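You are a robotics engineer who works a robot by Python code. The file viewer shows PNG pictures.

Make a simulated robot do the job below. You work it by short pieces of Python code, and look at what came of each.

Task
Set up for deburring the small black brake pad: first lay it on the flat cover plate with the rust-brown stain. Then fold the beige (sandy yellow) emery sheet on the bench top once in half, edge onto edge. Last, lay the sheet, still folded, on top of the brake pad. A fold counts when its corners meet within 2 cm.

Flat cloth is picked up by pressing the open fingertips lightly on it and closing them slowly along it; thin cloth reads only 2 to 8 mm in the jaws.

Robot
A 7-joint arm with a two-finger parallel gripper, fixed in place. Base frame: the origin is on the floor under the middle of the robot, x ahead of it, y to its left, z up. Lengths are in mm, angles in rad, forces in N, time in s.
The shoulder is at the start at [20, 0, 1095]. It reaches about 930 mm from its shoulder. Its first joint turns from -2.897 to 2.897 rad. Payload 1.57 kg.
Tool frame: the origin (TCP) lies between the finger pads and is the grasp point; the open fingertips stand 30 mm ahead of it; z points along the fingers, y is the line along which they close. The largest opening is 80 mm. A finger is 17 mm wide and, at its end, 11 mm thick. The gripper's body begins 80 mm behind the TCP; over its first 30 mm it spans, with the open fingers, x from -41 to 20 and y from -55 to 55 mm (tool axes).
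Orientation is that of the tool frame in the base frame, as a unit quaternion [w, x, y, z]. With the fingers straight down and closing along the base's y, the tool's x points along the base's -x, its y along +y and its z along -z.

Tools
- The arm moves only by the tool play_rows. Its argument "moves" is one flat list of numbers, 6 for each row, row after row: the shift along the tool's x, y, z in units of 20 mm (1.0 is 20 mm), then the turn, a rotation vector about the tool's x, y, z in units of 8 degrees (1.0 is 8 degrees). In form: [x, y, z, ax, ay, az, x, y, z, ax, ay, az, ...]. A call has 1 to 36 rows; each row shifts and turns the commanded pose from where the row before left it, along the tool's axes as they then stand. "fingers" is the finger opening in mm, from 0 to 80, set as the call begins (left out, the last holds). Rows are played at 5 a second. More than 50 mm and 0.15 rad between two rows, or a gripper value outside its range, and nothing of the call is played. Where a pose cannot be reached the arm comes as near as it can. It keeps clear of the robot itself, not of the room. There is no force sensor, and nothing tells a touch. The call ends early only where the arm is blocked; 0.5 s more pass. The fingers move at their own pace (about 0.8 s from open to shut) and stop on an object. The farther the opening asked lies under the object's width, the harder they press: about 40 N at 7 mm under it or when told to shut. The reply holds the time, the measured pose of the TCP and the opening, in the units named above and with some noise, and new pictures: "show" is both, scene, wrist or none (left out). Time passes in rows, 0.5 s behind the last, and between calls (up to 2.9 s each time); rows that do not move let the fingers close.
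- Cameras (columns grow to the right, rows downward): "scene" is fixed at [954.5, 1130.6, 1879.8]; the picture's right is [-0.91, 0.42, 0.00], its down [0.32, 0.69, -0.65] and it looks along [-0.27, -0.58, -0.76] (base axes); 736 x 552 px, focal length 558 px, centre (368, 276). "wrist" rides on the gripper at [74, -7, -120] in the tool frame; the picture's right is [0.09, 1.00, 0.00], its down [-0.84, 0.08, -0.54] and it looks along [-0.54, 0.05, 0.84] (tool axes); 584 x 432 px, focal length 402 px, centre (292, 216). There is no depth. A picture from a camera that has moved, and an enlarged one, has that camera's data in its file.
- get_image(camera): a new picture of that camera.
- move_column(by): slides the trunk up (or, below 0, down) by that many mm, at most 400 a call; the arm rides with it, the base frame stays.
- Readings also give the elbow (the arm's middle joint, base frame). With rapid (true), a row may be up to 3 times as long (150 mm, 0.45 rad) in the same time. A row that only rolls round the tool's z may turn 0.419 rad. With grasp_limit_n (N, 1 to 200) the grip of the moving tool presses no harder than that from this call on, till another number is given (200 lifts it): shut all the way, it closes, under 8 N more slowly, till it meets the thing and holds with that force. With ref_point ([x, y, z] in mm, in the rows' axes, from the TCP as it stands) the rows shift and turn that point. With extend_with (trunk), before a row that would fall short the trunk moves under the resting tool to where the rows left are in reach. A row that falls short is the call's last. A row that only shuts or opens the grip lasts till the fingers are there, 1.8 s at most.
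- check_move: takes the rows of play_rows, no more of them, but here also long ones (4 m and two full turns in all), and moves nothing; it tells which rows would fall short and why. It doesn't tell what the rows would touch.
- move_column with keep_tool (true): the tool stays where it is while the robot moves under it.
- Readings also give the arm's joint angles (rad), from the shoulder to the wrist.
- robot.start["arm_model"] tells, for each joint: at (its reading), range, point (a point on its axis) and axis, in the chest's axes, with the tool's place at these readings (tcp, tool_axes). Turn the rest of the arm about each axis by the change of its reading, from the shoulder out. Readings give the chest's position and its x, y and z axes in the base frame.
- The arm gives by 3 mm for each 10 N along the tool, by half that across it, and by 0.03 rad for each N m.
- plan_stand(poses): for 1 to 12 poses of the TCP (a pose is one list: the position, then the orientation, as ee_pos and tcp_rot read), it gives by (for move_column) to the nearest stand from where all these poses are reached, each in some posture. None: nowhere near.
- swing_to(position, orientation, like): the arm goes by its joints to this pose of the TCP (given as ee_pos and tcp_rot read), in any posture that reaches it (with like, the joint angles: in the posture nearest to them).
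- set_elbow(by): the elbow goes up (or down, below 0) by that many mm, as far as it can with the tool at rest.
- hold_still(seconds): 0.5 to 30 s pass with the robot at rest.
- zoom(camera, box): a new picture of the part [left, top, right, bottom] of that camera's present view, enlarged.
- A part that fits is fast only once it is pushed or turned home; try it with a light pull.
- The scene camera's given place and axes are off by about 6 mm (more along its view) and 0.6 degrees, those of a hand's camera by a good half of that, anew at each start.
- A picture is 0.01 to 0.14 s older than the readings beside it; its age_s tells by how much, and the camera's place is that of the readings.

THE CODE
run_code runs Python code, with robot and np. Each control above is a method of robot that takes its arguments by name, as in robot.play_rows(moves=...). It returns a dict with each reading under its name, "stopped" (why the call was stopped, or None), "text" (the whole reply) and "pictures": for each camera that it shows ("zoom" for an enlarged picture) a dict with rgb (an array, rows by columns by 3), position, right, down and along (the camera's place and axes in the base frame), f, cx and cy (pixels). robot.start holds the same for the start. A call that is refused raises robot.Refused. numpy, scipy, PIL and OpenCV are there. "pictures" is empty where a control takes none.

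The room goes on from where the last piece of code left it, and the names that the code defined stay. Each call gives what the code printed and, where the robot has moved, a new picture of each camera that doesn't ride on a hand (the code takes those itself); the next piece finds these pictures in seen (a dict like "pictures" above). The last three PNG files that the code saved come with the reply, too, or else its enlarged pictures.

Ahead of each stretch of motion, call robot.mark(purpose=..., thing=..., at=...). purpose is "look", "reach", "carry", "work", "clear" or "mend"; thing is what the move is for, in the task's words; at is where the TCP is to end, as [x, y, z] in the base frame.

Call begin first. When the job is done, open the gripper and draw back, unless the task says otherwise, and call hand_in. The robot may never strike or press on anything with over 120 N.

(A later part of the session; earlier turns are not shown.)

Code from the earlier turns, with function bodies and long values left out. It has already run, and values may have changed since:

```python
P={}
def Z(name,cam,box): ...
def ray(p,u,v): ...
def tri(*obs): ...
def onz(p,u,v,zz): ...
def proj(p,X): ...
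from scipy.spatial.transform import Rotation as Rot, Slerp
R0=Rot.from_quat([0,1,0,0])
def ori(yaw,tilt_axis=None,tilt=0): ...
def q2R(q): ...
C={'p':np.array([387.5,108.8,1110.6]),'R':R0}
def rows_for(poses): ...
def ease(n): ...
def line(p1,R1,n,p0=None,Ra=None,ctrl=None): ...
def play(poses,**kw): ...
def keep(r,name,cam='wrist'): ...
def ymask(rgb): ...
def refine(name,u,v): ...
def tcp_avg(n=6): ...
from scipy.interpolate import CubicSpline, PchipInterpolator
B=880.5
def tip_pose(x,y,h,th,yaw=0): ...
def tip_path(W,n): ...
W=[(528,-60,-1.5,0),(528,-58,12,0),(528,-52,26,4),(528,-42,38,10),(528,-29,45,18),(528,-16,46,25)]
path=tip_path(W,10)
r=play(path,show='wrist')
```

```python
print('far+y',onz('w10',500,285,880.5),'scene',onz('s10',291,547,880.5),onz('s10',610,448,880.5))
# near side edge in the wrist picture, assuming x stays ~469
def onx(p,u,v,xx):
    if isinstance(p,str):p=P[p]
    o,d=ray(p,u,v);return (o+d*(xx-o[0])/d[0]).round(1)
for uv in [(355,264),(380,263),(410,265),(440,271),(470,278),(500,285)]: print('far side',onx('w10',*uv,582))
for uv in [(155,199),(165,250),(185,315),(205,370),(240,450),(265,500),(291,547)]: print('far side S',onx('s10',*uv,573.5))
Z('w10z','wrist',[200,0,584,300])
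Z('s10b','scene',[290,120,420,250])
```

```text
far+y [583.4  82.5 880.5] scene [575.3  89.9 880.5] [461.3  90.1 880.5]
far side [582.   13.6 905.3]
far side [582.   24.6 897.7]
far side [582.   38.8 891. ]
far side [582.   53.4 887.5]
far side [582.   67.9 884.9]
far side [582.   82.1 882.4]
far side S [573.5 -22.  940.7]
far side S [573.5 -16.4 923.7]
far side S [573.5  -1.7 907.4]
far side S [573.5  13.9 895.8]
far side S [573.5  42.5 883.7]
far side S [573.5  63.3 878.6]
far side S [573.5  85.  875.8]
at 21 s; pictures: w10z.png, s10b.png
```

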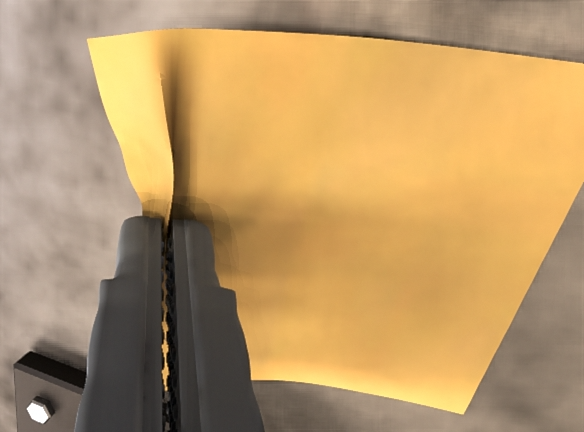

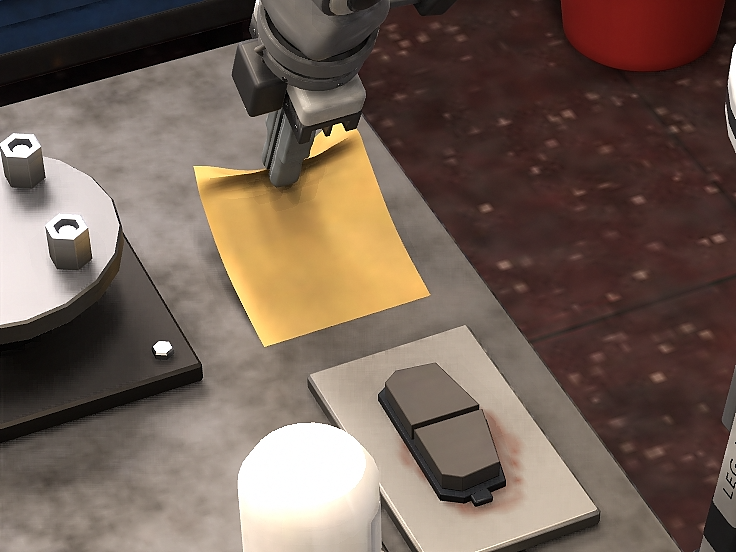

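```python
W=[(528,-16,46,25),(528,-10,68,31),(528,5,85,38),(528,30,90,45)]
path=tip_path(W,8)
print(robot.check_move(moves=rows_for(path+tip_path([W[-1],(528,40,15,45)],5)))['text'])
r=play(path,show='wrist');keep(r,'w11')
Z('s11','scene',[290,120,400,215])
```

```text
every row is in reach
t 23.1 cmd [528.   51.2 991.7] ee [527.6, 50.6, 991.8] d [-0.4 -0.6  0.1] rot err [-0.004 -0.001 -0.002] open 1.4 stopped None
at 23 s; pictures: scene, w11.png, s11.png
```

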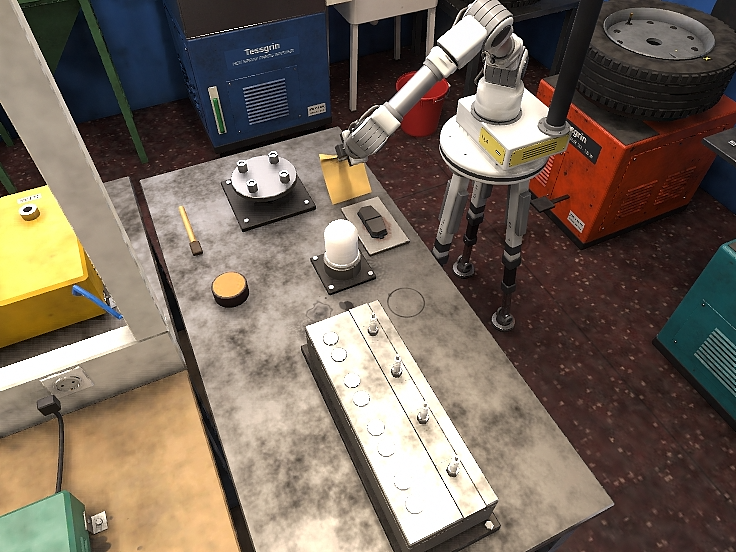

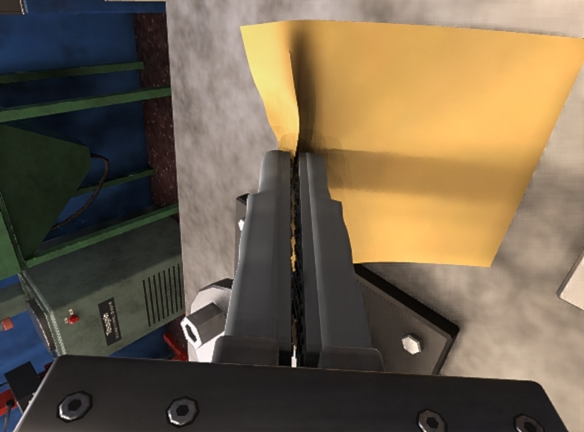

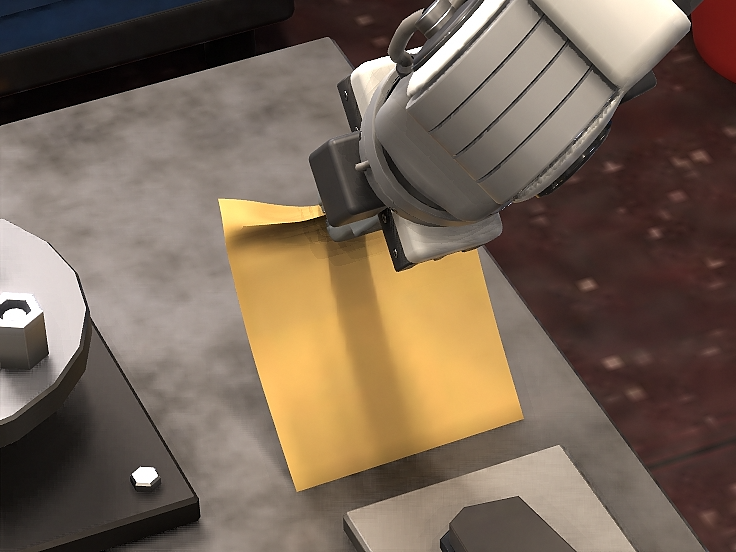

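```python
print('far+y',onz('w11',490,267,880.5),onx('w11',490,267,583),'near',onz('w11',586,37,880.5),'scene',onz('s11',298,491,880.5),onz('s11',523,419,880.5))
for uv in [(355,263),(400,262),(445,264),(490,267)]: print('far side',onx('w11',*uv,582))
for uv in [(219,198),(226,245),(237,295),(250,345),(264,390),(280,440),(298,491)]: print('far side S',onx('s11',*uv,574.5))
print(r['text'])
```

```text
far+y [585.3  96.9 880.5] [583.   97.5 884.2] near [471.   93.2 880.5] scene [573.9 102.9 880.5] [460.6 101.9 880.5]
far side [582.   49.9 940.3]
far side [582.   64.4 920.9]
far side [582.   80.7 903.1]
far side [582.   97.7 885.7]
far side S [574.5  28.5 992.5]
far side S [574.5  32.8 969.8]
far side S [574.5  42.3 948.6]
far side S [574.5  54.6 929.1]
far side S [574.5  68.8 913.8]
far side S [574.5  85.3 897.2]
far side S [574.5 104.4 882. ]
time_s: 23.1
ee_pos: [527.6, 50.6, 991.8]
tcp_rot: [0.0, -0.001, 0.925, -0.381]
opening: 1.4
joint angles: [-0.735, 0.794, -0.52, 1.531, -0.408, 1.183, 0.513]
elbow: [237.3, 173.3, 1325.5]
joints allow a turn about the tool's z of: [3.491, -3.84]
trunk travel left (down, up): [-275.0, 205.0]
chest position: [0.0, -1.2, 1095.9]
chest axes: [[1.0, 0.0, -0.0001], [0.0, 1.0, 0.0], [0.0001, 0.0, 1.0]]
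at 23 s; pictures: none, as the robot has not moved
```

```python
W=[(528,30,90,45),(528,33,103,50),(528,38,113,55)]
path=tip_path(W,5)
print(robot.check_move(moves=rows_for(path+tip_path([W[-1],(528,45,60,55),(528,30,15,45)],8)))['text'])
r=play(path,show='wrist');keep(r,'w12')
Z('s12','scene',[290,115,400,210])
```

```text
every row is in reach
t 24.4 cmd [ 528.    62.6 1010.7] ee [527.4, 63.7, 1010.5] d [-0.6  1.1 -0.2] rot err [-0.004 -0.004  0.005] open 1.4 stopped None
at 25 s; pictures: scene, w12.png, s12.png
```

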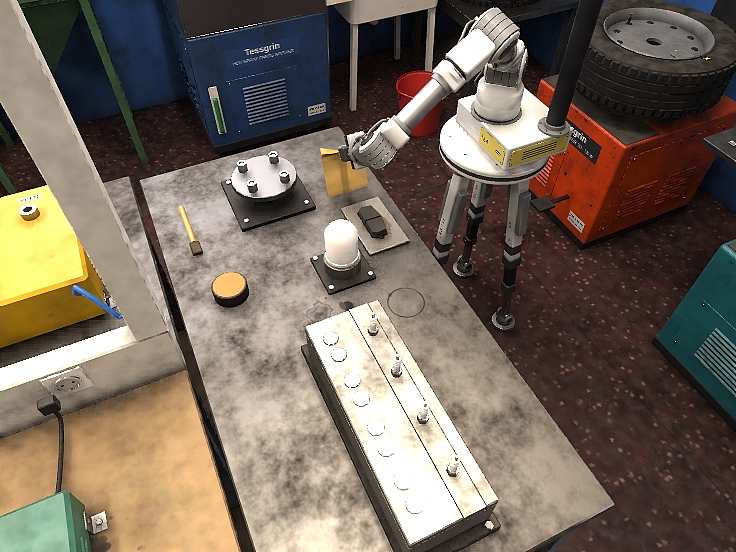

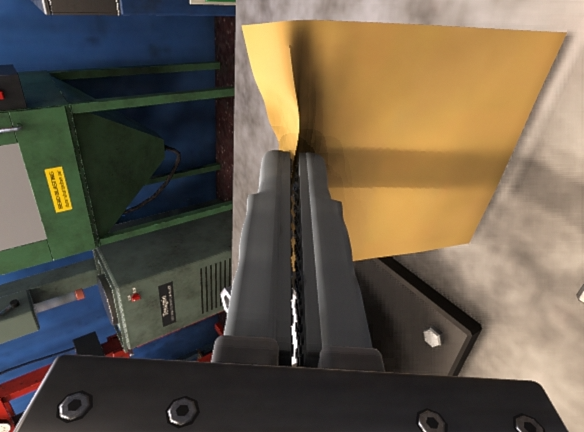

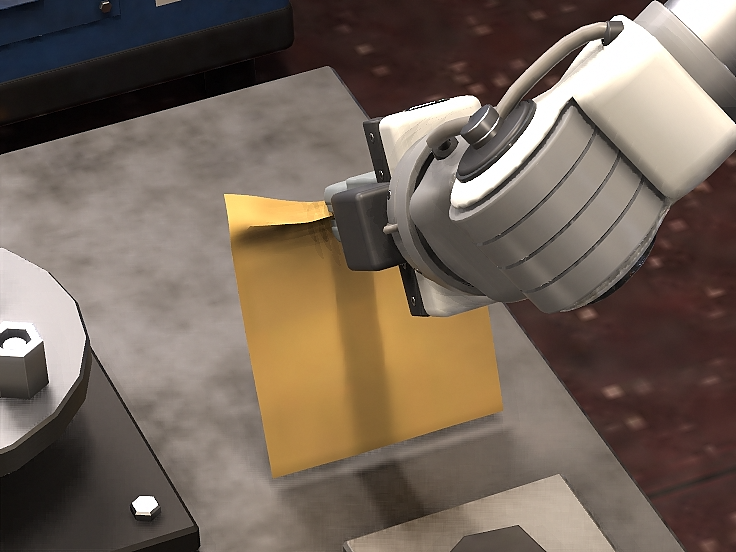

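```python
print('far+y',onx('w12',469,243,583),'near',onx('w12',566,32,469.5),'scene',onx('s12',273,477,574.5),onx('s12',502,411,461))
for uv in [(354,261),(400,254),(440,247),(469,243)]: print('far side',onx('w12',*uv,582))
for uv in [(225,194),(231,245),(238,295),(248,345),(255,390),(266,440),(273,477)]: print('far side S',onx('s12',*uv,574.5))
print(tri(('w12',469,243),('s12',273,477)),tri(('w12',566,32),('s12',502,411)))
```

```text
far+y [583.   71.3 886.6] near [469.5  81.6 902.2] scene [574.5  75.3 884.4] [461.   79.8 885.8]
far side [582.   51.4 958.2]
far side [582.   59.2 932.1]
far side [582.   66.1 906.8]
far side [582.   72.  888.1]
far side S [ 574.5   40.  1018.1]
far side S [574.5  42.6 992.6]
far side S [574.5  46.7 968.1]
far side S [574.5  54.9 946. ]
far side S [574.5  59.7 923.8]
far side S [574.5  69.5 902. ]
far side S [574.5  75.3 884.4]
(array([577.5,  76.5, 890.3]), [3.8, 3.8]) (array([466.7,  81.2, 891.7]), [5.0, 5.0])
at 25 s; pictures: none, as the robot has not moved
```

```python
W1=[(528,38,113,55),(528,-20,117,55),(528,-55,115,55),(528,-60,110,55)]
W2=[(528,-60,110,55),(528,-55,104.5,55),(528,-42,104,53),(528,-29,103,45),(528,-25,98,34),(528,-25,90,24)]
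path=tip_path(W1,7)+tip_path(W2,11)
print(robot.check_move(moves=rows_for(path))['text'])
robot.mark(purpose='work',thing='emery sheet',at=[528,3,914])
r=play(path,show='wrist');keep(r,'w13')
Z('s13','scene',[285,115,395,210])
```

```text
every row is in reach
t 28.4 cmd [528.  -12.8 997.9] ee [528.5, -11.4, 997.9] d [ 0.5  1.4 -0. ] rot err [0.007 0.002 0.002] open 1.4 stopped None
at 29 s; pictures: scene, w13.png, s13.png
```

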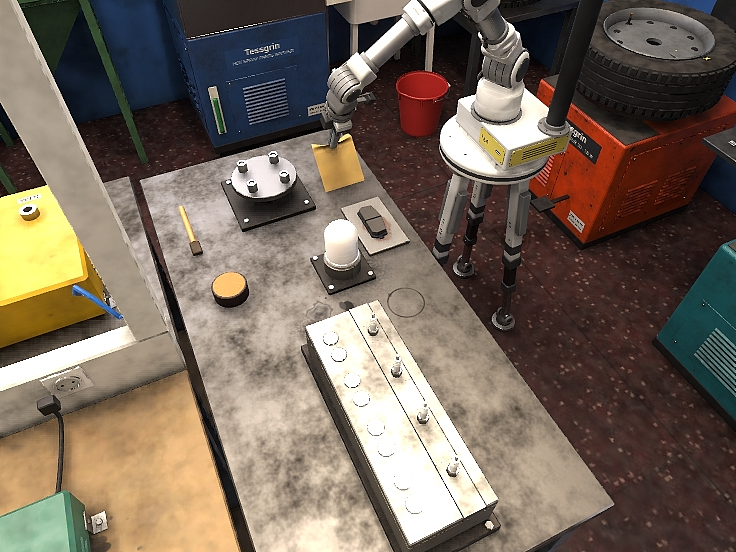

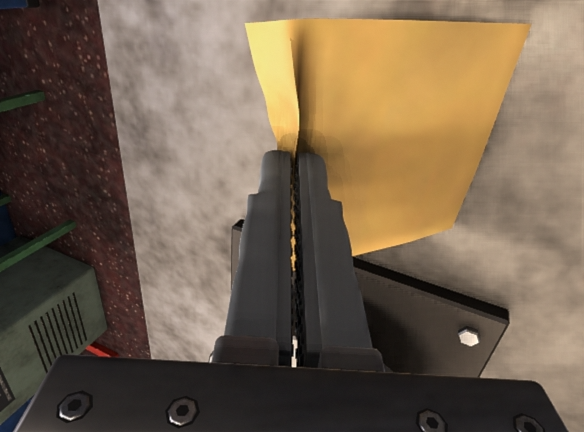

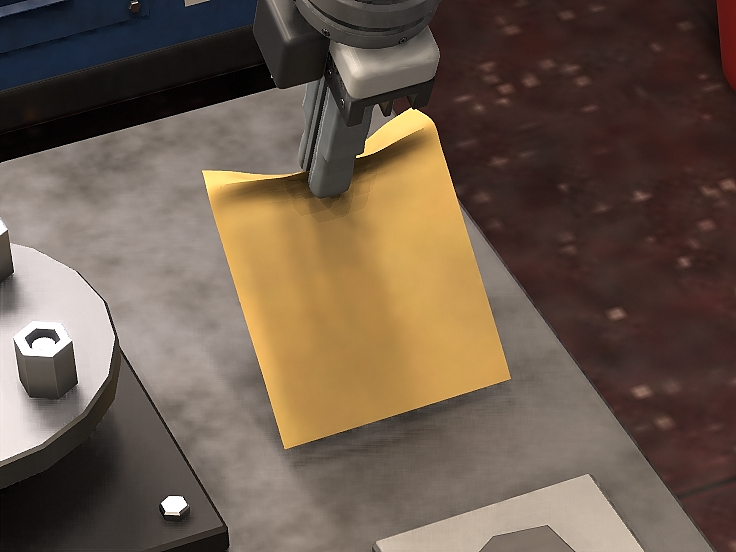

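```python
print('far+y',onx('w13',453,227,583),'near',onx('w13',528,24,469.5),'scene',onx('s13',285,449,574.5),onx('s13',511,379,461))
print(onz('w13',453,227,880.5),onz('w13',528,24,880.5))
for uv in [(354,256),(400,243),(430,234),(453,227)]: print('far side',onx('w13',*uv,582))
for uv in [(203,171),(217,220),(233,275),(250,330),(268,390),(285,449)]: print('far side S',onx('s13',*uv,574.5))
print(tri(('w13',453,227),('s13',285,449)),tri(('w13',528,24),('s13',511,379)))
Z('w13z','wrist',[220,0,584,270])
Z('s13z','scene',[305,130,375,200])
```

```text
far+y [583.   49.  883.6] near [469.5  46.3 915.3] scene [574.5  54.9 885. ] [461.   57.6 888.1]
[584.7  49.2 880.5] [471.9  48.9 880.5]
far side [582.    4.7 943.7]
far side [582.   23.7 919.2]
far side [582.   37.4 900.8]
far side [582.   48.9 885.4]
far side S [574.5 -27.3 985. ]
far side S [574.5 -13.7 967.2]
far side S [574.5   2.1 947.4]
far side S [574.5  19.4 928.4]
far side S [574.5  37.7 907. ]
far side S [574.5  54.9 885. ]
(array([577.5,  51.4, 885.9]), [4.5, 4.5]) (array([465.5,  51.5, 885.4]), [6.7, 6.7])
at 29 s; pictures: w13z.png, s13z.png
```

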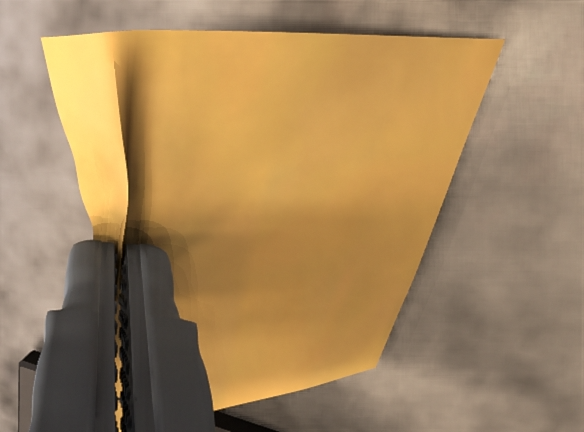

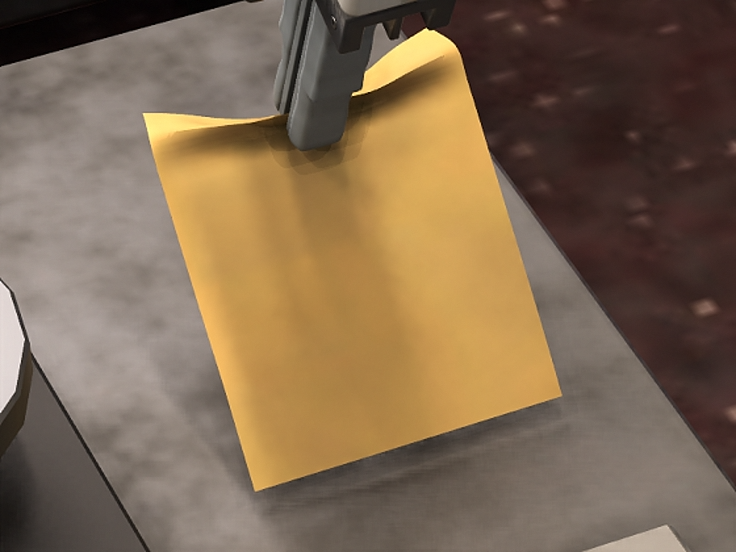

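```python
from scipy.optimize import minimize
N=24;Lf=114.;ds=Lf/N
def solve(h,d,th,Lg,a0,kroot=1/25.):
    # angles a: heading from pinch, measured from +y downward ; far edge pinned at y=-d
    phi=np.radians(th+4);wg=1/Lg**3
    def pos(a): return np.cumsum(np.cos(a))*ds, h-np.cumsum(np.sin(a))*ds
    def E(a):
        y,z=pos(a);return 100*(0.5*np.sum(np.diff(a)**2)/ds+0.5*kroot*(a[0]-phi)**2+wg*ds*np.sum(z))
    cons=[{'type':'eq','fun':lambda a:(pos(a)[0][-1]+d)/10},{'type':'ineq','fun':lambda a:pos(a)[1]/10},{'type':'eq','fun':lambda a:pos(a)[1][-1]/10-1e-4}]
    s=minimize(E,a0,constraints=cons,method='SLSQP',options=dict(maxiter=300,ftol=1e-10));return s.fun,s.x,pos(s.x)
for Lg in (35,70):
  print('Lg',Lg)
  a=np.radians(np.linspace(75,125,N))
  for h,ths in [(105,(80,70,60)),(95,(80,65,50)),(80,(70,50,30)),(65,(60,40,20)),(50,(45,25,5)),(35,(30,15,0)),(20,(20,0,-15)),(8,(10,0,-15))]:
    out=[]
    for th in ths:
        e,a,ps=solve(h,25,th,Lg,a);e1=solve(h,25.5,th,Lg,a)[0];e2=solve(h+.5,25,th,Lg,a)[0]
        Fx=(e1-e)/.5;Nn=-(e2-e)/.5+100*Lf/Lg**3
        out.append((th,round(Fx/Nn,2),round(ps[1].max()),round(ps[0].max())))
    print(h,out)
```

```text
Lg 35
105 [(80, np.float64(-0.19), 100, 4), (70, np.float64(-0.15), 100, 4), (60, np.float64(-0.11), 100, 5)]
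95 [(80, np.float64(-0.32), 90, 11), (65, np.float64(-0.29), 91, 12), (50, np.float64(-0.25), 91, 12)]
80 [(70, np.float64(-0.41), 76, 18), (50, np.float64(-0.39), 76, 19), (30, np.float64(-0.35), 76, 19)]
65 [(60, np.float64(-0.33), 61, 26), (40, np.float64(-0.32), 62, 26), (20, np.float64(-0.3), 62, 26)]
50 [(45, np.float64(-0.24), 48, 32), (25, np.float64(-0.22), 48, 32), (5, np.float64(-0.21), 49, 32)]
35 [(30, np.float64(-0.11), 34, 36), (15, np.float64(-0.11), 35, 36), (0, np.float64(-0.1), 35, 35)]
20 [(20, np.float64(0.03), 25, 37), (0, np.float64(0.04), 26, 37), (-15, np.float64(0.04), 27, 37)]
8 [(10, np.float64(0.17), 22, 37), (0, np.float64(0.17), 22, 36), (-15, np.float64(0.17), 23, 36)]
Lg 70
105 [(80, np.float64(-0.26), 100, 5), (70, np.float64(-0.21), 100, 6), (60, np.float64(-0.14), 100, 6)]
95 [(80, np.float64(-0.36), 90, 13), (65, np.float64(-0.3), 91, 14), (50, np.float64(-0.23), 91, 14)]
80 [(70, np.float64(-0.45), 76, 20), (50, np.float64(-0.37), 76, 21), (30, np.float64(-0.26), 77, 22)]
65 [(60, np.float64(-0.38), 62, 26), (40, np.float64(-0.34), 62, 27), (20, np.float64(-0.28), 63, 27)]
50 [(45, np.float64(-0.22), 48, 32), (25, np.float64(-0.19), 48, 32), (5, np.float64(-0.14), 49, 32)]
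35 [(30, np.float64(-0.05), 35, 36), (15, np.float64(-0.02), 35, 35), (0, np.float64(0.01), 36, 35)]
20 [(20, np.float64(0.15), 26, 37), (0, np.float64(0.18), 27, 37), (-15, np.float64(0.21), 28, 36)]
8 [(10, np.float64(0.34), 23, 36), (0, np.float64(0.35), 23, 36), (-15, np.float64(0.37), 24, 35)]
at 29 s; pictures: none, as the robot has not moved
```

```python
W1=[(528,-25,90,24),(526,-30,104,40),(524,-34,114,58),(522,-35,119,80)]
W2=[(522,-35,119,80),(522,-32,113,81),(522,-16,107,80),(522,-7,97,72),(522,-5,84,60)]
path=tip_path(W1,10)+tip_path(W2,10)
print(robot.check_move(moves=rows_for(path+tip_path([W2[-1],(522,0,15,0)],10)))['text'])
print(max(np.linalg.norm(np.array(rows_for(path)).reshape(-1,6)[:,3:],axis=1))*np.radians(8))
```

```text
every row is in reach
0.1411040417251253
at 29 s; pictures: scene
```

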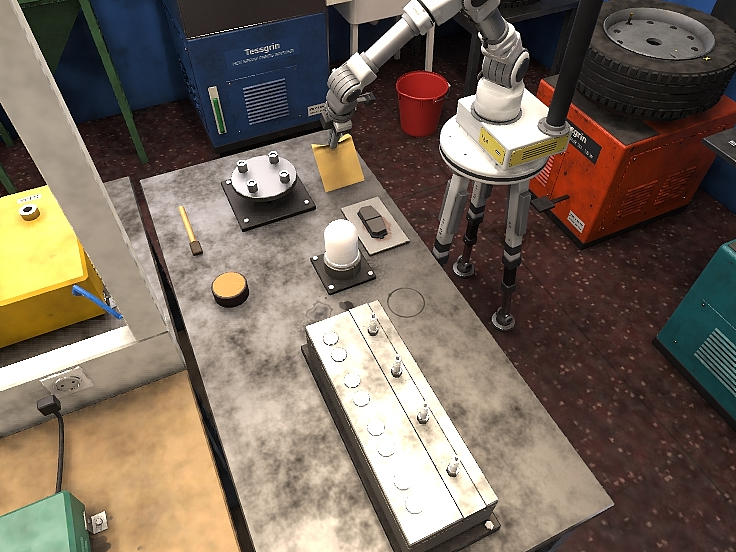

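```python
robot.mark(purpose='mend',thing='emery sheet',at=[float(v) for v in tip_pose(*W1[-1])[0]])
r=play(tip_path(W1,11),show='wrist');keep(r,'w14')
Z('s14','scene',[285,105,395,200])
print(r['elbow'])
```

```text
t 31.7 cmd [ 522.    -5.5 1004.7] ee [522.6, -4.1, 1004.5] d [ 0.6  1.4 -0.2] rot err [-0.002  0.003  0.003] open 1.4 stopped None
[249.2, 234.1, 1250.2]
at 32 s; pictures: scene, w14.png, s14.png
```

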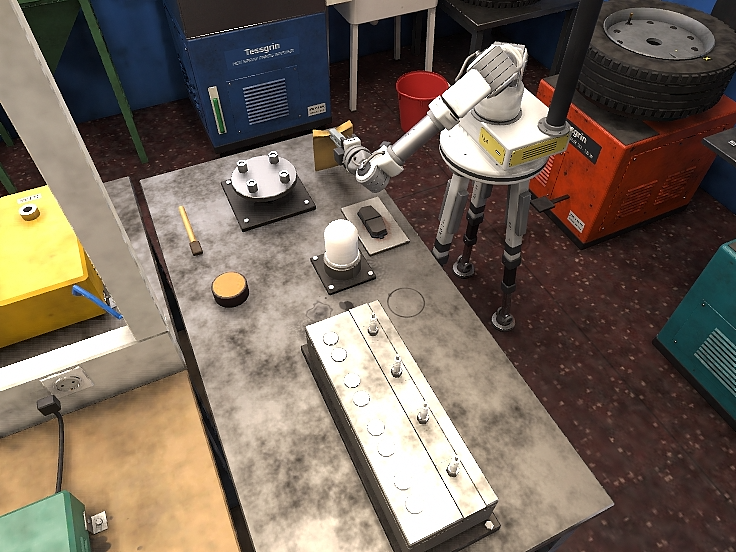

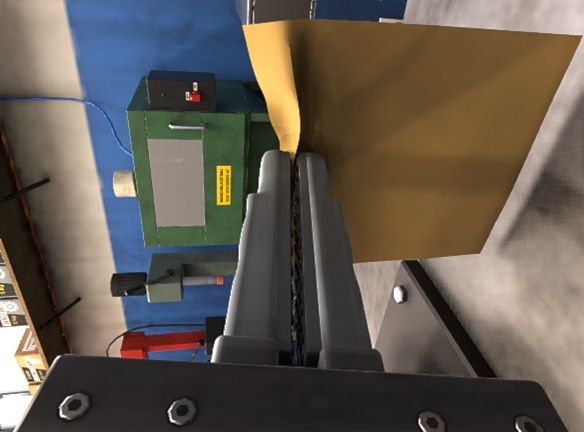

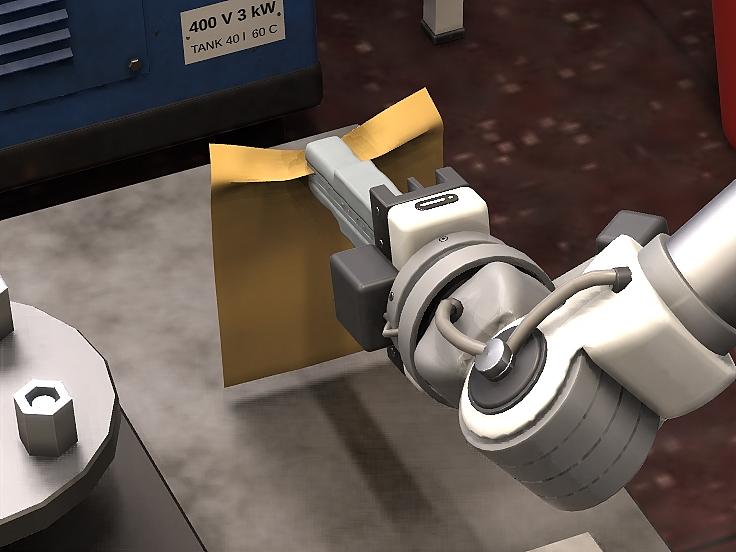

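```python
print(onx('w14',481,253,577),onx('s14',224,387,568.5),tri(('w14',481,253),('s14',224,387)))
```

```text
[577.  -41.5 886.2] [568.5 -36.1 886. ] (array([570.4, -32.3, 892.1]), [2.1, 2.1])
at 32 s; pictures: none, as the robot has not moved
```

```python
W2=[(522,-35,119,80),(522,-32,112,80),(522,-21,105,79),(522,-14,95,72),(522,-12,80,58),(522,-11,68,45)]
robot.mark(purpose='work',thing='emery sheet',at=[522,-10,916])
r=play(tip_path(W2,11),show='wrist');keep(r,'w15')
Z('s15','scene',[285,115,395,210])
```

```text
t 34.3 cmd [522.   10.2 969.7] ee [521.1, 10.3, 969.7] d [-0.9  0.1 -0. ] rot err [ 0.003 -0.002  0.001] open 1.4 stopped None
at 34 s; pictures: scene, w15.png, s15.png
```

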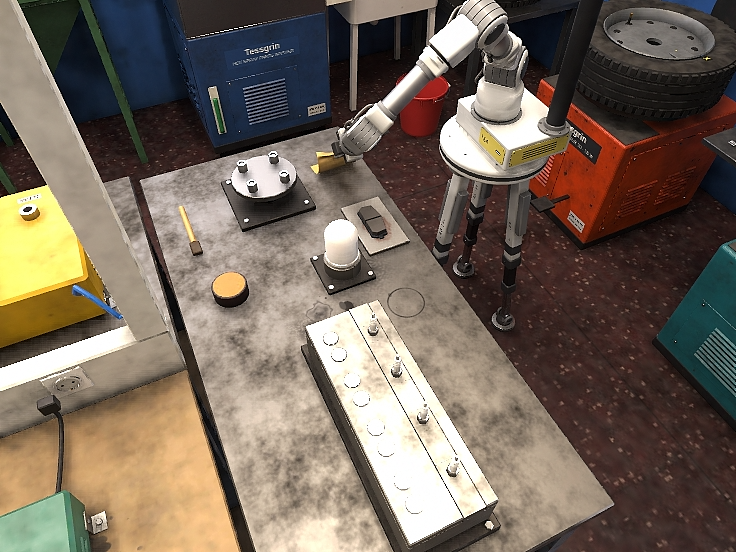

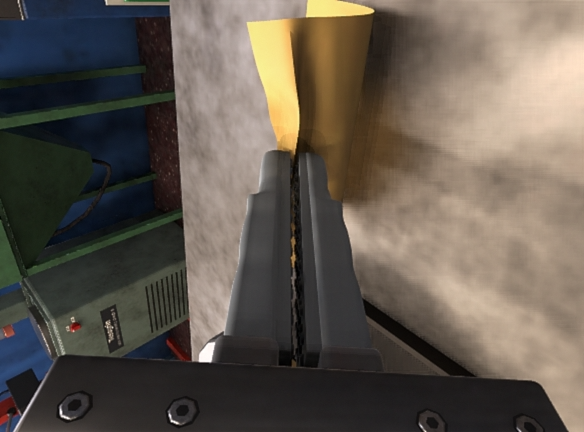

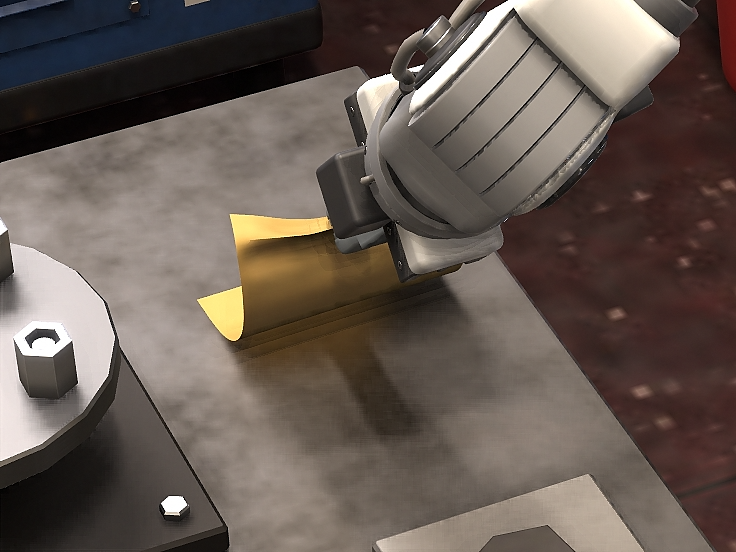

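```python
print(onz('s15',197,299,880.5),onz('w15',308,0,880.5))
for uv in [(230,214),(238,250),(243,300),(243,325),(236,340),(218,330),(197,299)]: print('far side S',onx('s15',*uv,568.5))
for uv in [(247,22),(295,18),(340,16),(374,11),(350,3),(308,0)]: print('near side W',onx('w15',*uv,464))
Z('w15z','wrist',[230,0,400,126])
```

```text
[569.9 -69.1 880.5] [467.8 -74.2 880.5]
far side S [568.5 -12.4 969.5]
far side S [568.5  -5.5 954.1]
far side S [568.5  -4.5 926.2]
far side S [568.5  -7.5 909.4]
far side S [568.5 -19.7 891.5]
far side S [568.5 -45.4 878.5]
far side S [568.5 -73.4 876.9]
near side W [464.    3.8 987.4]
near side W [4.640e+02 2.000e-01 9.662e+02]
near side W [464.   -1.1 943.6]
near side W [464.   -9.9 911.6]
near side W [464.  -32.3 898.3]
near side W [464.  -41.  916.6]
at 34 s; pictures: w15z.png
```

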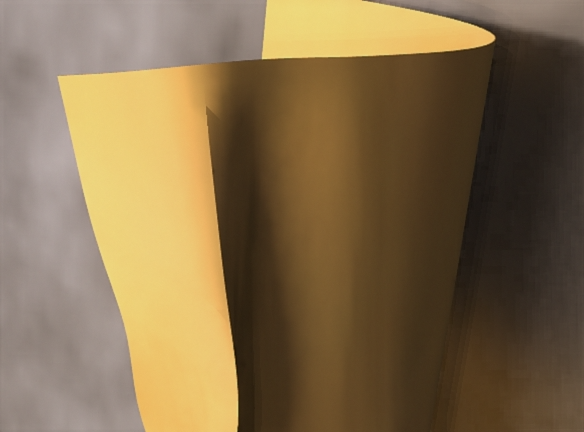

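```python
for Lg in (35,60):
  print('Lg',Lg)
  a=np.radians(np.linspace(60,180,N))
  for h,th in [(68,45),(55,30),(42,15),(32,5),(22,0),(12,0)]:
    out=[]
    for d in (62,52,42,32,24):
        e,a2,ps=solve(h,d,th,Lg,a);e1=solve(h,d+.5,th,Lg,a2)[0];e2=solve(h+.5,d,th,Lg,a2)[0]
        Fx=(e1-e)/.5;Nn=-(e2-e)/.5+100*Lf/Lg**3
        out.append((d,float(round(Fx/Nn,2))))
    print(h,th,out)
```

```text
Lg 35
68 45 [(62, -0.1), (52, -0.27), (42, -0.33), (32, -0.34), (24, -0.34)]
55 30 [(62, -0.23), (52, -0.27), (42, -0.28), (32, -0.27), (24, -0.26)]
42 15 [(62, -0.23), (52, -0.21), (42, -0.19), (32, -0.17), (24, -0.16)]
32 5 [(62, -0.16), (52, -0.12), (42, -0.09), (32, -0.08), (24, -0.08)]
22 0 [(62, -0.03), (52, -0.0), (42, 0.02), (32, 0.02), (24, 0.01)]
12 0 [(62, 0.15), (52, 0.15), (42, 0.15), (32, 0.13), (24, 0.12)]
Lg 60
68 45 [(62, -0.33), (52, -0.44), (42, -0.43), (32, -0.4), (24, -0.37)]
55 30 [(62, -0.36), (52, -0.35), (42, -0.31), (32, -0.27), (24, -0.24)]
42 15 [(62, -0.27), (52, -0.22), (42, -0.17), (32, -0.13), (24, -0.1)]
32 5 [(62, -0.15), (52, -0.09), (42, -0.04), (32, -0.01), (24, 0.01)]
22 0 [(62, 0.01), (52, 0.06), (42, 0.1), (32, 0.12), (24, 0.14)]
12 0 [(62, 0.21), (52, 0.25), (42, 0.26), (32, 0.27), (24, 0.27)]
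at 34 s; pictures: none, as the robot has not moved
```

```python
W3=[(522,-11,68,45),(522,-12,50,28),(522,-17,34,12),(522,-31,26,3),(522,-49,23,0)]
r=play(tip_path(W3,13),show='wrist');keep(r,'w16')
Z('s16','scene',[290,125,380,192])
```

```text
t 37.3 cmd [522.  -49.  933.5] ee [521.7, -48.5, 933.1] d [-0.3  0.5 -0.4] rot err [-0.002 -0.002  0.   ] open 1.4 stopped None
at 37 s; pictures: scene, w16.png, s16.png
```

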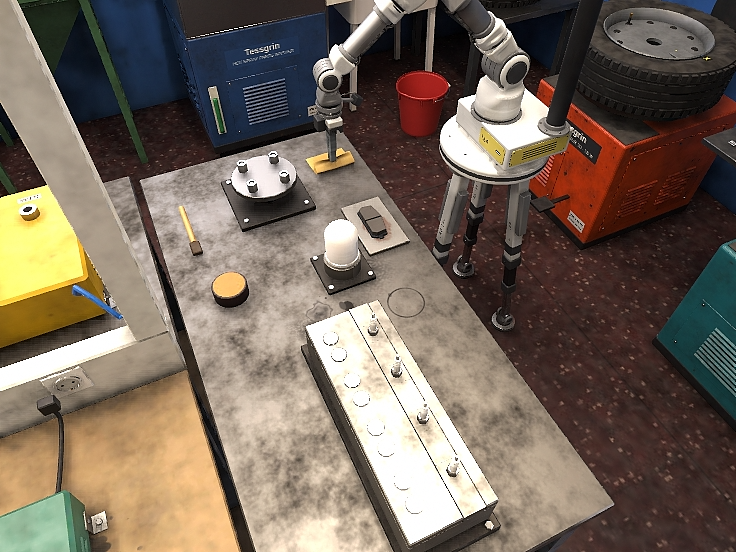

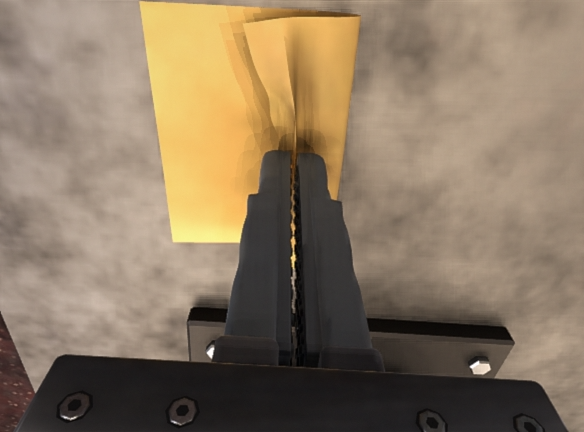

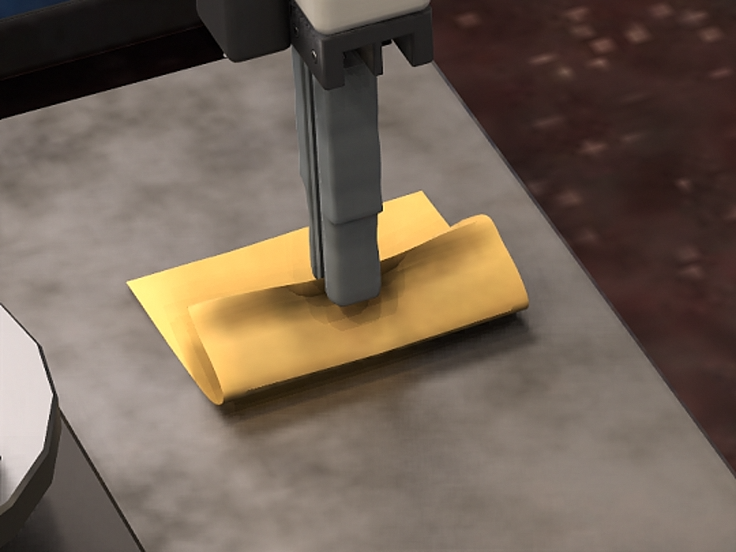

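```python
print('lower',onz('w16',140,1,880.5),onz('w16',173,242,880.5),onz('s16',127,282,880.5),onz('s16',422,191,880.5))
for uv in [(189,307),(203,345),(216,380),(222,404),(205,392),(180,358)]: print('far side S',onx('s16',*uv,568.5))
for uv in [(244,24),(290,17),(330,16),(361,15),(330,11),(290,8)]: print('near side W',onx('w16',*uv,464))
Z('w16z','wrist',[130,0,400,200])
Z('s16z','scene',[300,145,345,180])
```

```text
lower [ 468.6 -111.2  880.5] [ 582.5 -106.4  880.5] [ 571.1 -105.4  880.5] [ 457.4 -109.1  880.5]
far side S [568.5 -47.  910.4]
far side S [568.5 -35.8 902.5]
far side S [568.5 -25.4 895.2]
far side S [568.5 -21.3 888. ]
far side S [568.5 -38.3 880.6]
far side S [568.5 -62.1 877.8]
near side W [464.  -65.7 943.9]
near side W [464.  -54.4 921.5]
near side W [464.  -41.4 908.6]
near side W [464.  -29.4 896.1]
near side W [464.  -40.2 893.6]
near side W [464.  -54.4 897.4]
at 37 s; pictures: w16z.png, s16z.png
```

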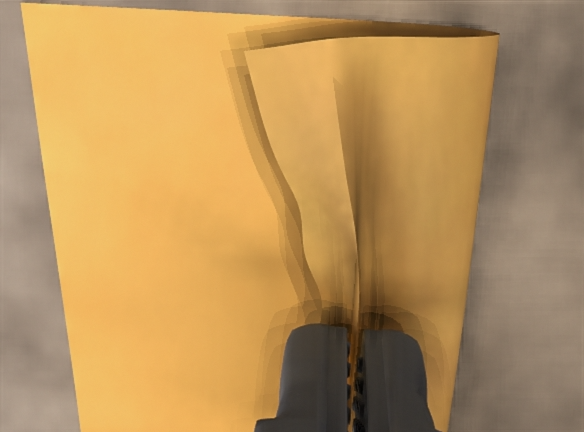

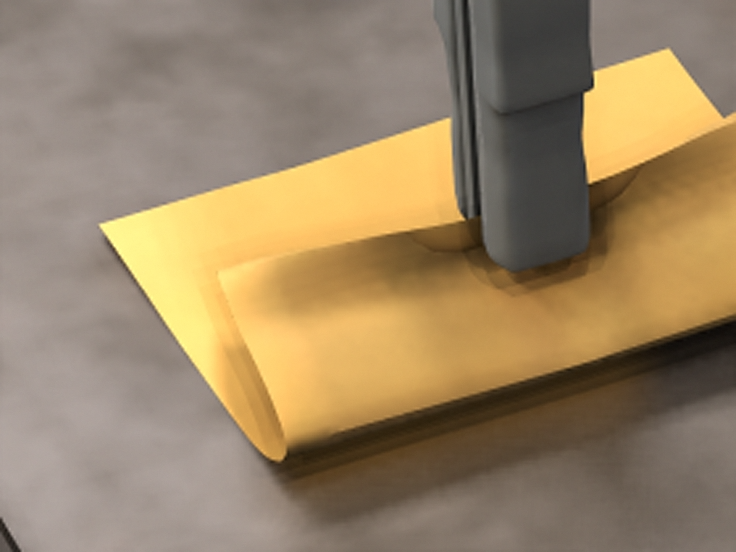

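```python
c=onz('s16z',99,224,880.5);print(c)
def onside(uv):
    o,d=ray(P['s16z'],*uv);n=np.array([1,0.033,0]);t=(c-o)@n/(d@n);return (o+t*d).round(1)
for uv in [(218,272),(240,320),(262,370),(278,410),(286,440),(284,458),(275,462),(255,445),(225,405),(190,355),(150,298)]: print(onside(uv))
print('hub plate, wrist',[onz('w16',*uv,888) for uv in [(187,321),(515,340)]],[onz('w16',*uv,878) for uv in [(190,307),(507,326)]])
print(tri(('w16',515,340),('w7',529,323)),tri(('w16',507,326),('w7',520,309)))
print('disc',[onz('s_wide',*uv,zz) for zz in (930,945) for uv in [(297,165),(97,185),(200,239),(195,111)]])
print(onz('s_wide',259,165,955),onz('s_wide',226,105,955))
Z('s16h','scene',[215,140,335,235])
```

```text
[ 571.2 -105.7  880.5]
[569.2 -45.8 911.7]
[568.9 -37.  907.5]
[568.6 -28.3 902.8]
[568.4 -22.1 898.4]
[568.4 -19.5 893.7]
[568.4 -21.2 888.4]
[568.6 -25.9 884.1]
[568.9 -35.2 881.1]
[569.3 -48.6 880.3]
[569.8 -64.3 880.3]
[570.4 -82.4 880.2]
hub plate, wrist [array([634.5, -99.9, 888. ]), array([633. ,  99.4, 888. ])] [array([ 633.2, -100.2,  878. ]), array([631.8,  98.5, 878. ])]
(array([651.2, 114.7, 871.7]), [0.0, 0.0]) (array([646.6, 110.7, 863.5]), [0.4, 0.4])
disc [array([632.8,   3.4, 930. ]), array([796.1, -44.1, 930. ]), array([738.4,  58.4, 930. ]), array([ 688.8, -105.1,  930. ]), array([637.9,  21.2, 945. ]), array([798.6, -25.6, 945. ]), array([741.9,  75.3, 945. ]), array([693. , -85.6, 945. ])]
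[670.1  19.5 955. ] [668.8 -69.1 955. ]
at 37 s; pictures: s16h.png
```

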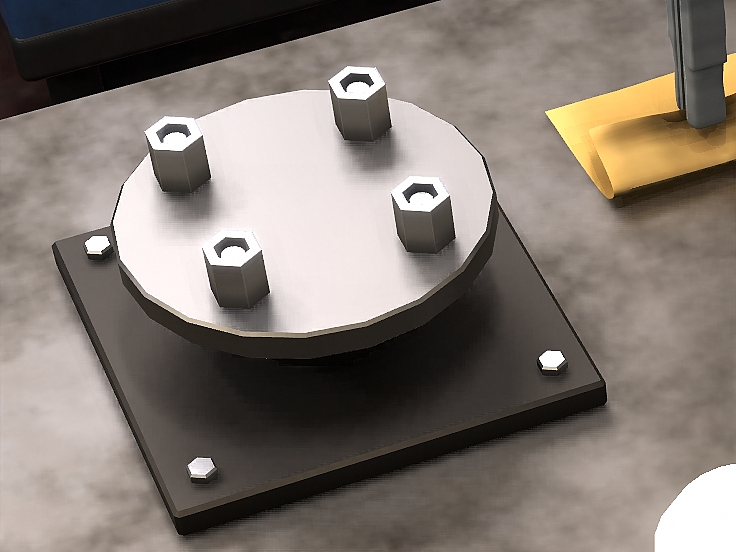

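```python
W4=[(522,-49,23,0,0),(530,-42,25,0,40),(545,-33,27,0,78),(562,-30,28,0,90)]
W5=[(562,-30,28,0,90),(580,-30,29,0,90),(602,-30,26,0,90)]
path=tip_path(W4,12)+tip_path(W5,8)
print(robot.check_move(moves=rows_for(path))['text'])
robot.mark(purpose='work',thing='emery sheet',at=[602,-30,936.5])
r=play(path,show='wrist');keep(r,'w17')
Z('s17','scene',[280,135,370,202])
```

```text
every row is in reach
Traceback (most recent call last):
  File "code33", line 6, in <module>
    r=play(path,show='wrist');keep(r,'w17')
  File "code5", line 27, in play
    r=robot.play_rows(moves=rows_for(poses),**kw)
Refused: row 2 steps farther than a row can; nothing moved
at 37 s; pictures: scene
```

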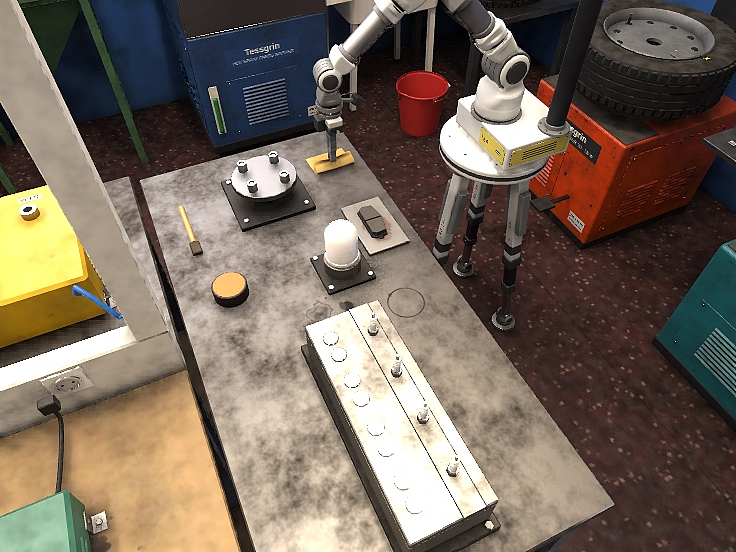

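```python
path=tip_path(W4,17)+tip_path(W5,8)
print(max(np.linalg.norm(np.array(rows_for(path)).reshape(-1,6)[:,3:],axis=1))*np.radians(8))
r=play(path,show='wrist');keep(r,'w17')
Z('s17','scene',[280,135,370,202])
```

```text
0.14250089369820268
t 42.6 cmd [602.  -30.  936.5] ee [601.2, -27.6, 936.9] d [-0.8  2.4  0.4] rot err [0.    0.    0.003] open 1.4 stopped None
at 43 s; pictures: scene, w17.png, s17.png
```

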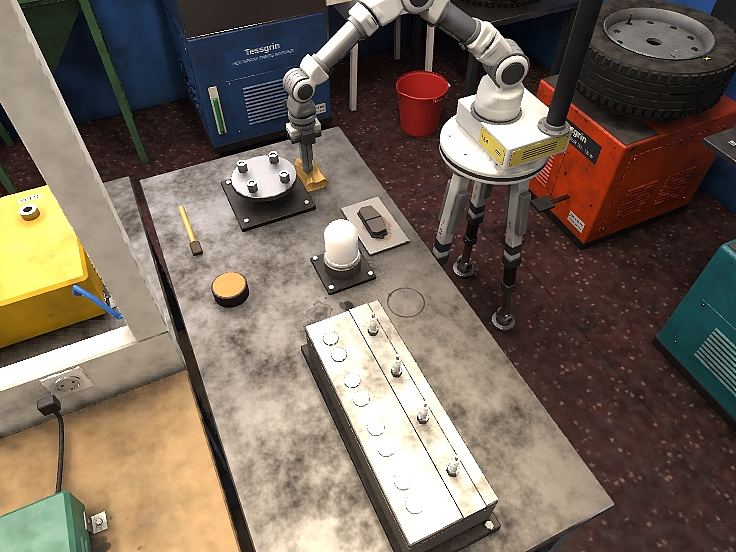

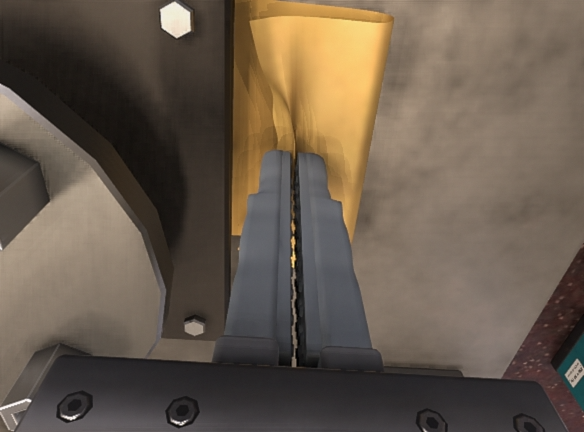

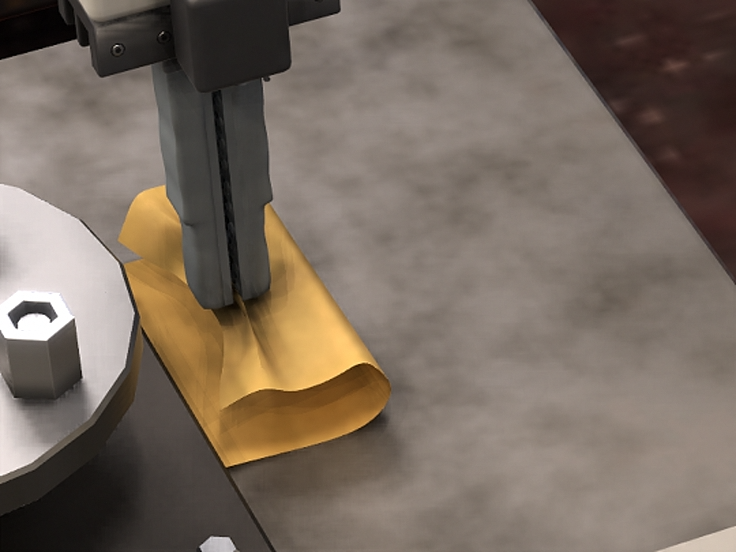

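```python
Z('s17z','scene',[298,165,338,195]);Z('w17z','wrist',[210,0,410,150])
def ony(p,u,v,yy):
    if isinstance(p,str):p=P[p]
    o,d=ray(p,u,v);return (o+d*(yy-o[1])/d[1]).round(1)
c=onz('s17',226,467,880.5);print(c)
pr=np.array([ony('s17',*uv,c[1]) for uv in [(226,467),(280,453),(330,440),(365,425),(385,405),(390,388),(382,371),(365,363),(345,370),(325,383),(300,391),(275,389),(250,394),(221,408)]])
print(pr,np.r_[0,np.cumsum(np.linalg.norm(np.diff(pr,axis=0),axis=1))].round(1))
print(onz('w17',234,20,880.5),onz('w17',232,235,880.5),onz('w17',394,17,893),onz('w17',250,20,908))
```

```text
[616.2  27.8 880.5]
[[616.2  27.8 880.5]
 [597.2  27.8 879.5]
 [579.5  27.8 878.6]
 [566.8  27.8 880.5]
 [559.3  27.8 886.4]
 [557.1  27.8 892.9]
 [559.5  27.8 900.9]
 [565.2  27.8 906.4]
 [572.3  27.8 905.9]
 [579.5  27.8 903. ]
 [588.3  27.8 902.8]
 [596.8  27.8 906.7]
 [605.4  27.8 907.7]
 [615.7  27.8 905.5]] [  0.   19.   36.7  49.6  59.1  66.   74.3  82.3  89.4  97.1 106.  115.3
 124.  134.5]
[630.1 -79.7 880.5] [630.1  26.  880.5] [569.7 -87.6 893. ] [621.6 -83.8 908. ]
at 43 s; pictures: s17z.png, w17z.png
```

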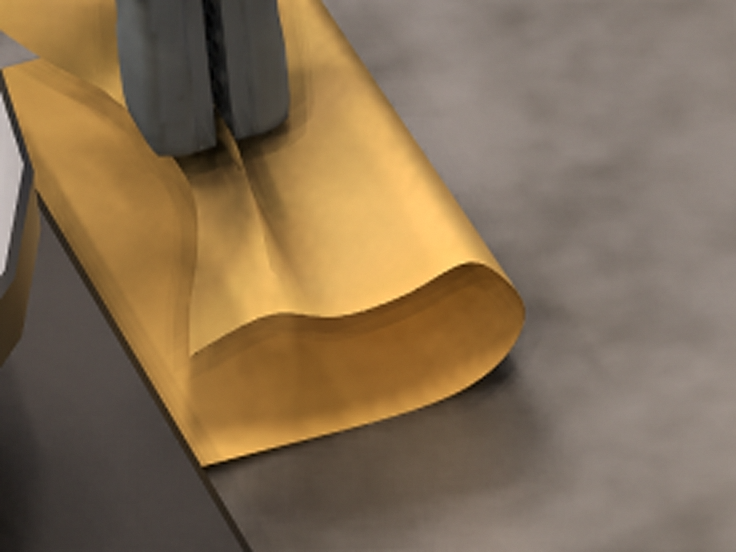

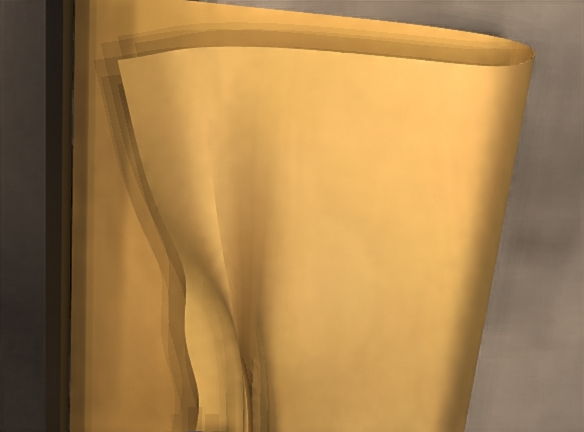

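```python
robot.mark(purpose='work',thing='emery sheet',at=[602,-30,914])
r=play(tip_path([(602,-30,26,0,90),(602,-30,3.5,0,90)],6),show='wrist');keep(r,'w18')
Z('s18z','scene',[290,155,345,196])
```

```text
t 44.1 cmd [602. -30. 914.] ee [602.0, -29.9, 914.6] d [0.  0.1 0.6] rot err [0.    0.    0.003] open 1.4 stopped None
at 44 s; pictures: scene, w18.png, s18z.png
```

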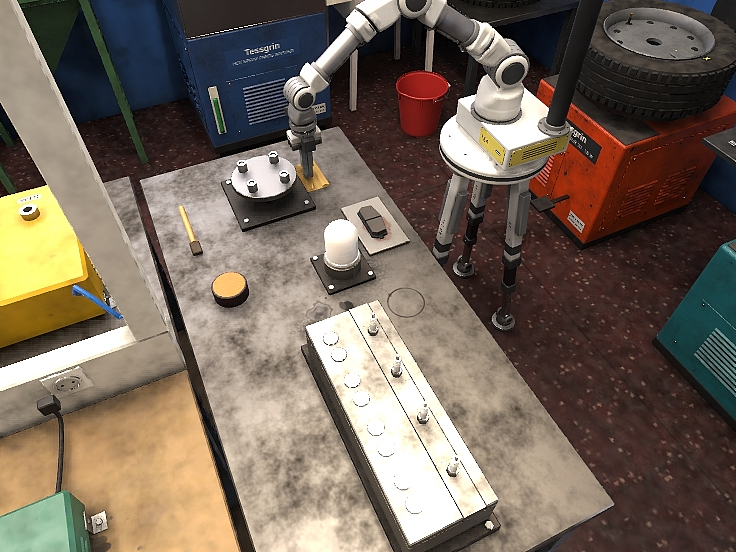

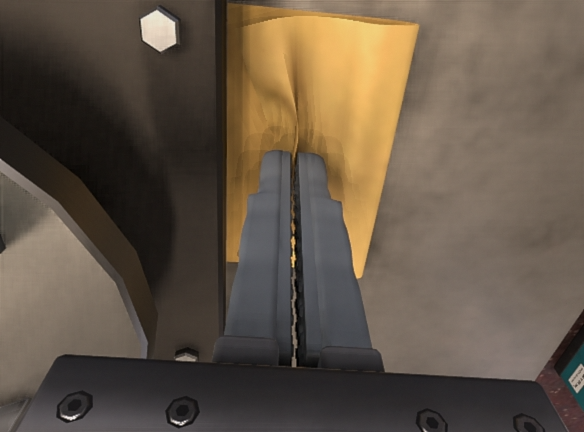

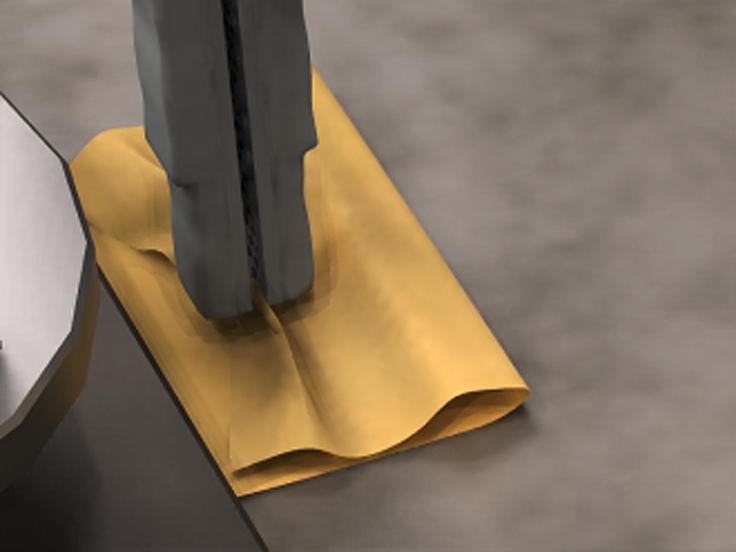

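```python
robot.mark(purpose='clear',thing='emery sheet',at=[601,-30,928])
path=[tip_pose(602,-30,4,0,90),tip_pose(602,-30,4.5,0,90),tip_pose(602,-30,5,0,90)]+tip_path([(602,-30,5,0,90),(602,-30,17,0,90)],4)
r=play(path,fingers=22,grasp_limit_n=40,show='wrist');keep(r,'w19')
Z('s19z','scene',[290,155,345,196])
```

```text
t 46.1 cmd [602.  -30.  927.5] ee [601.9, -30.0, 927.7] d [-0.1  0.   0.2] rot err [0.    0.    0.006] open 21.7 stopped None
at 46 s; pictures: scene, w19.png, s19z.png
```

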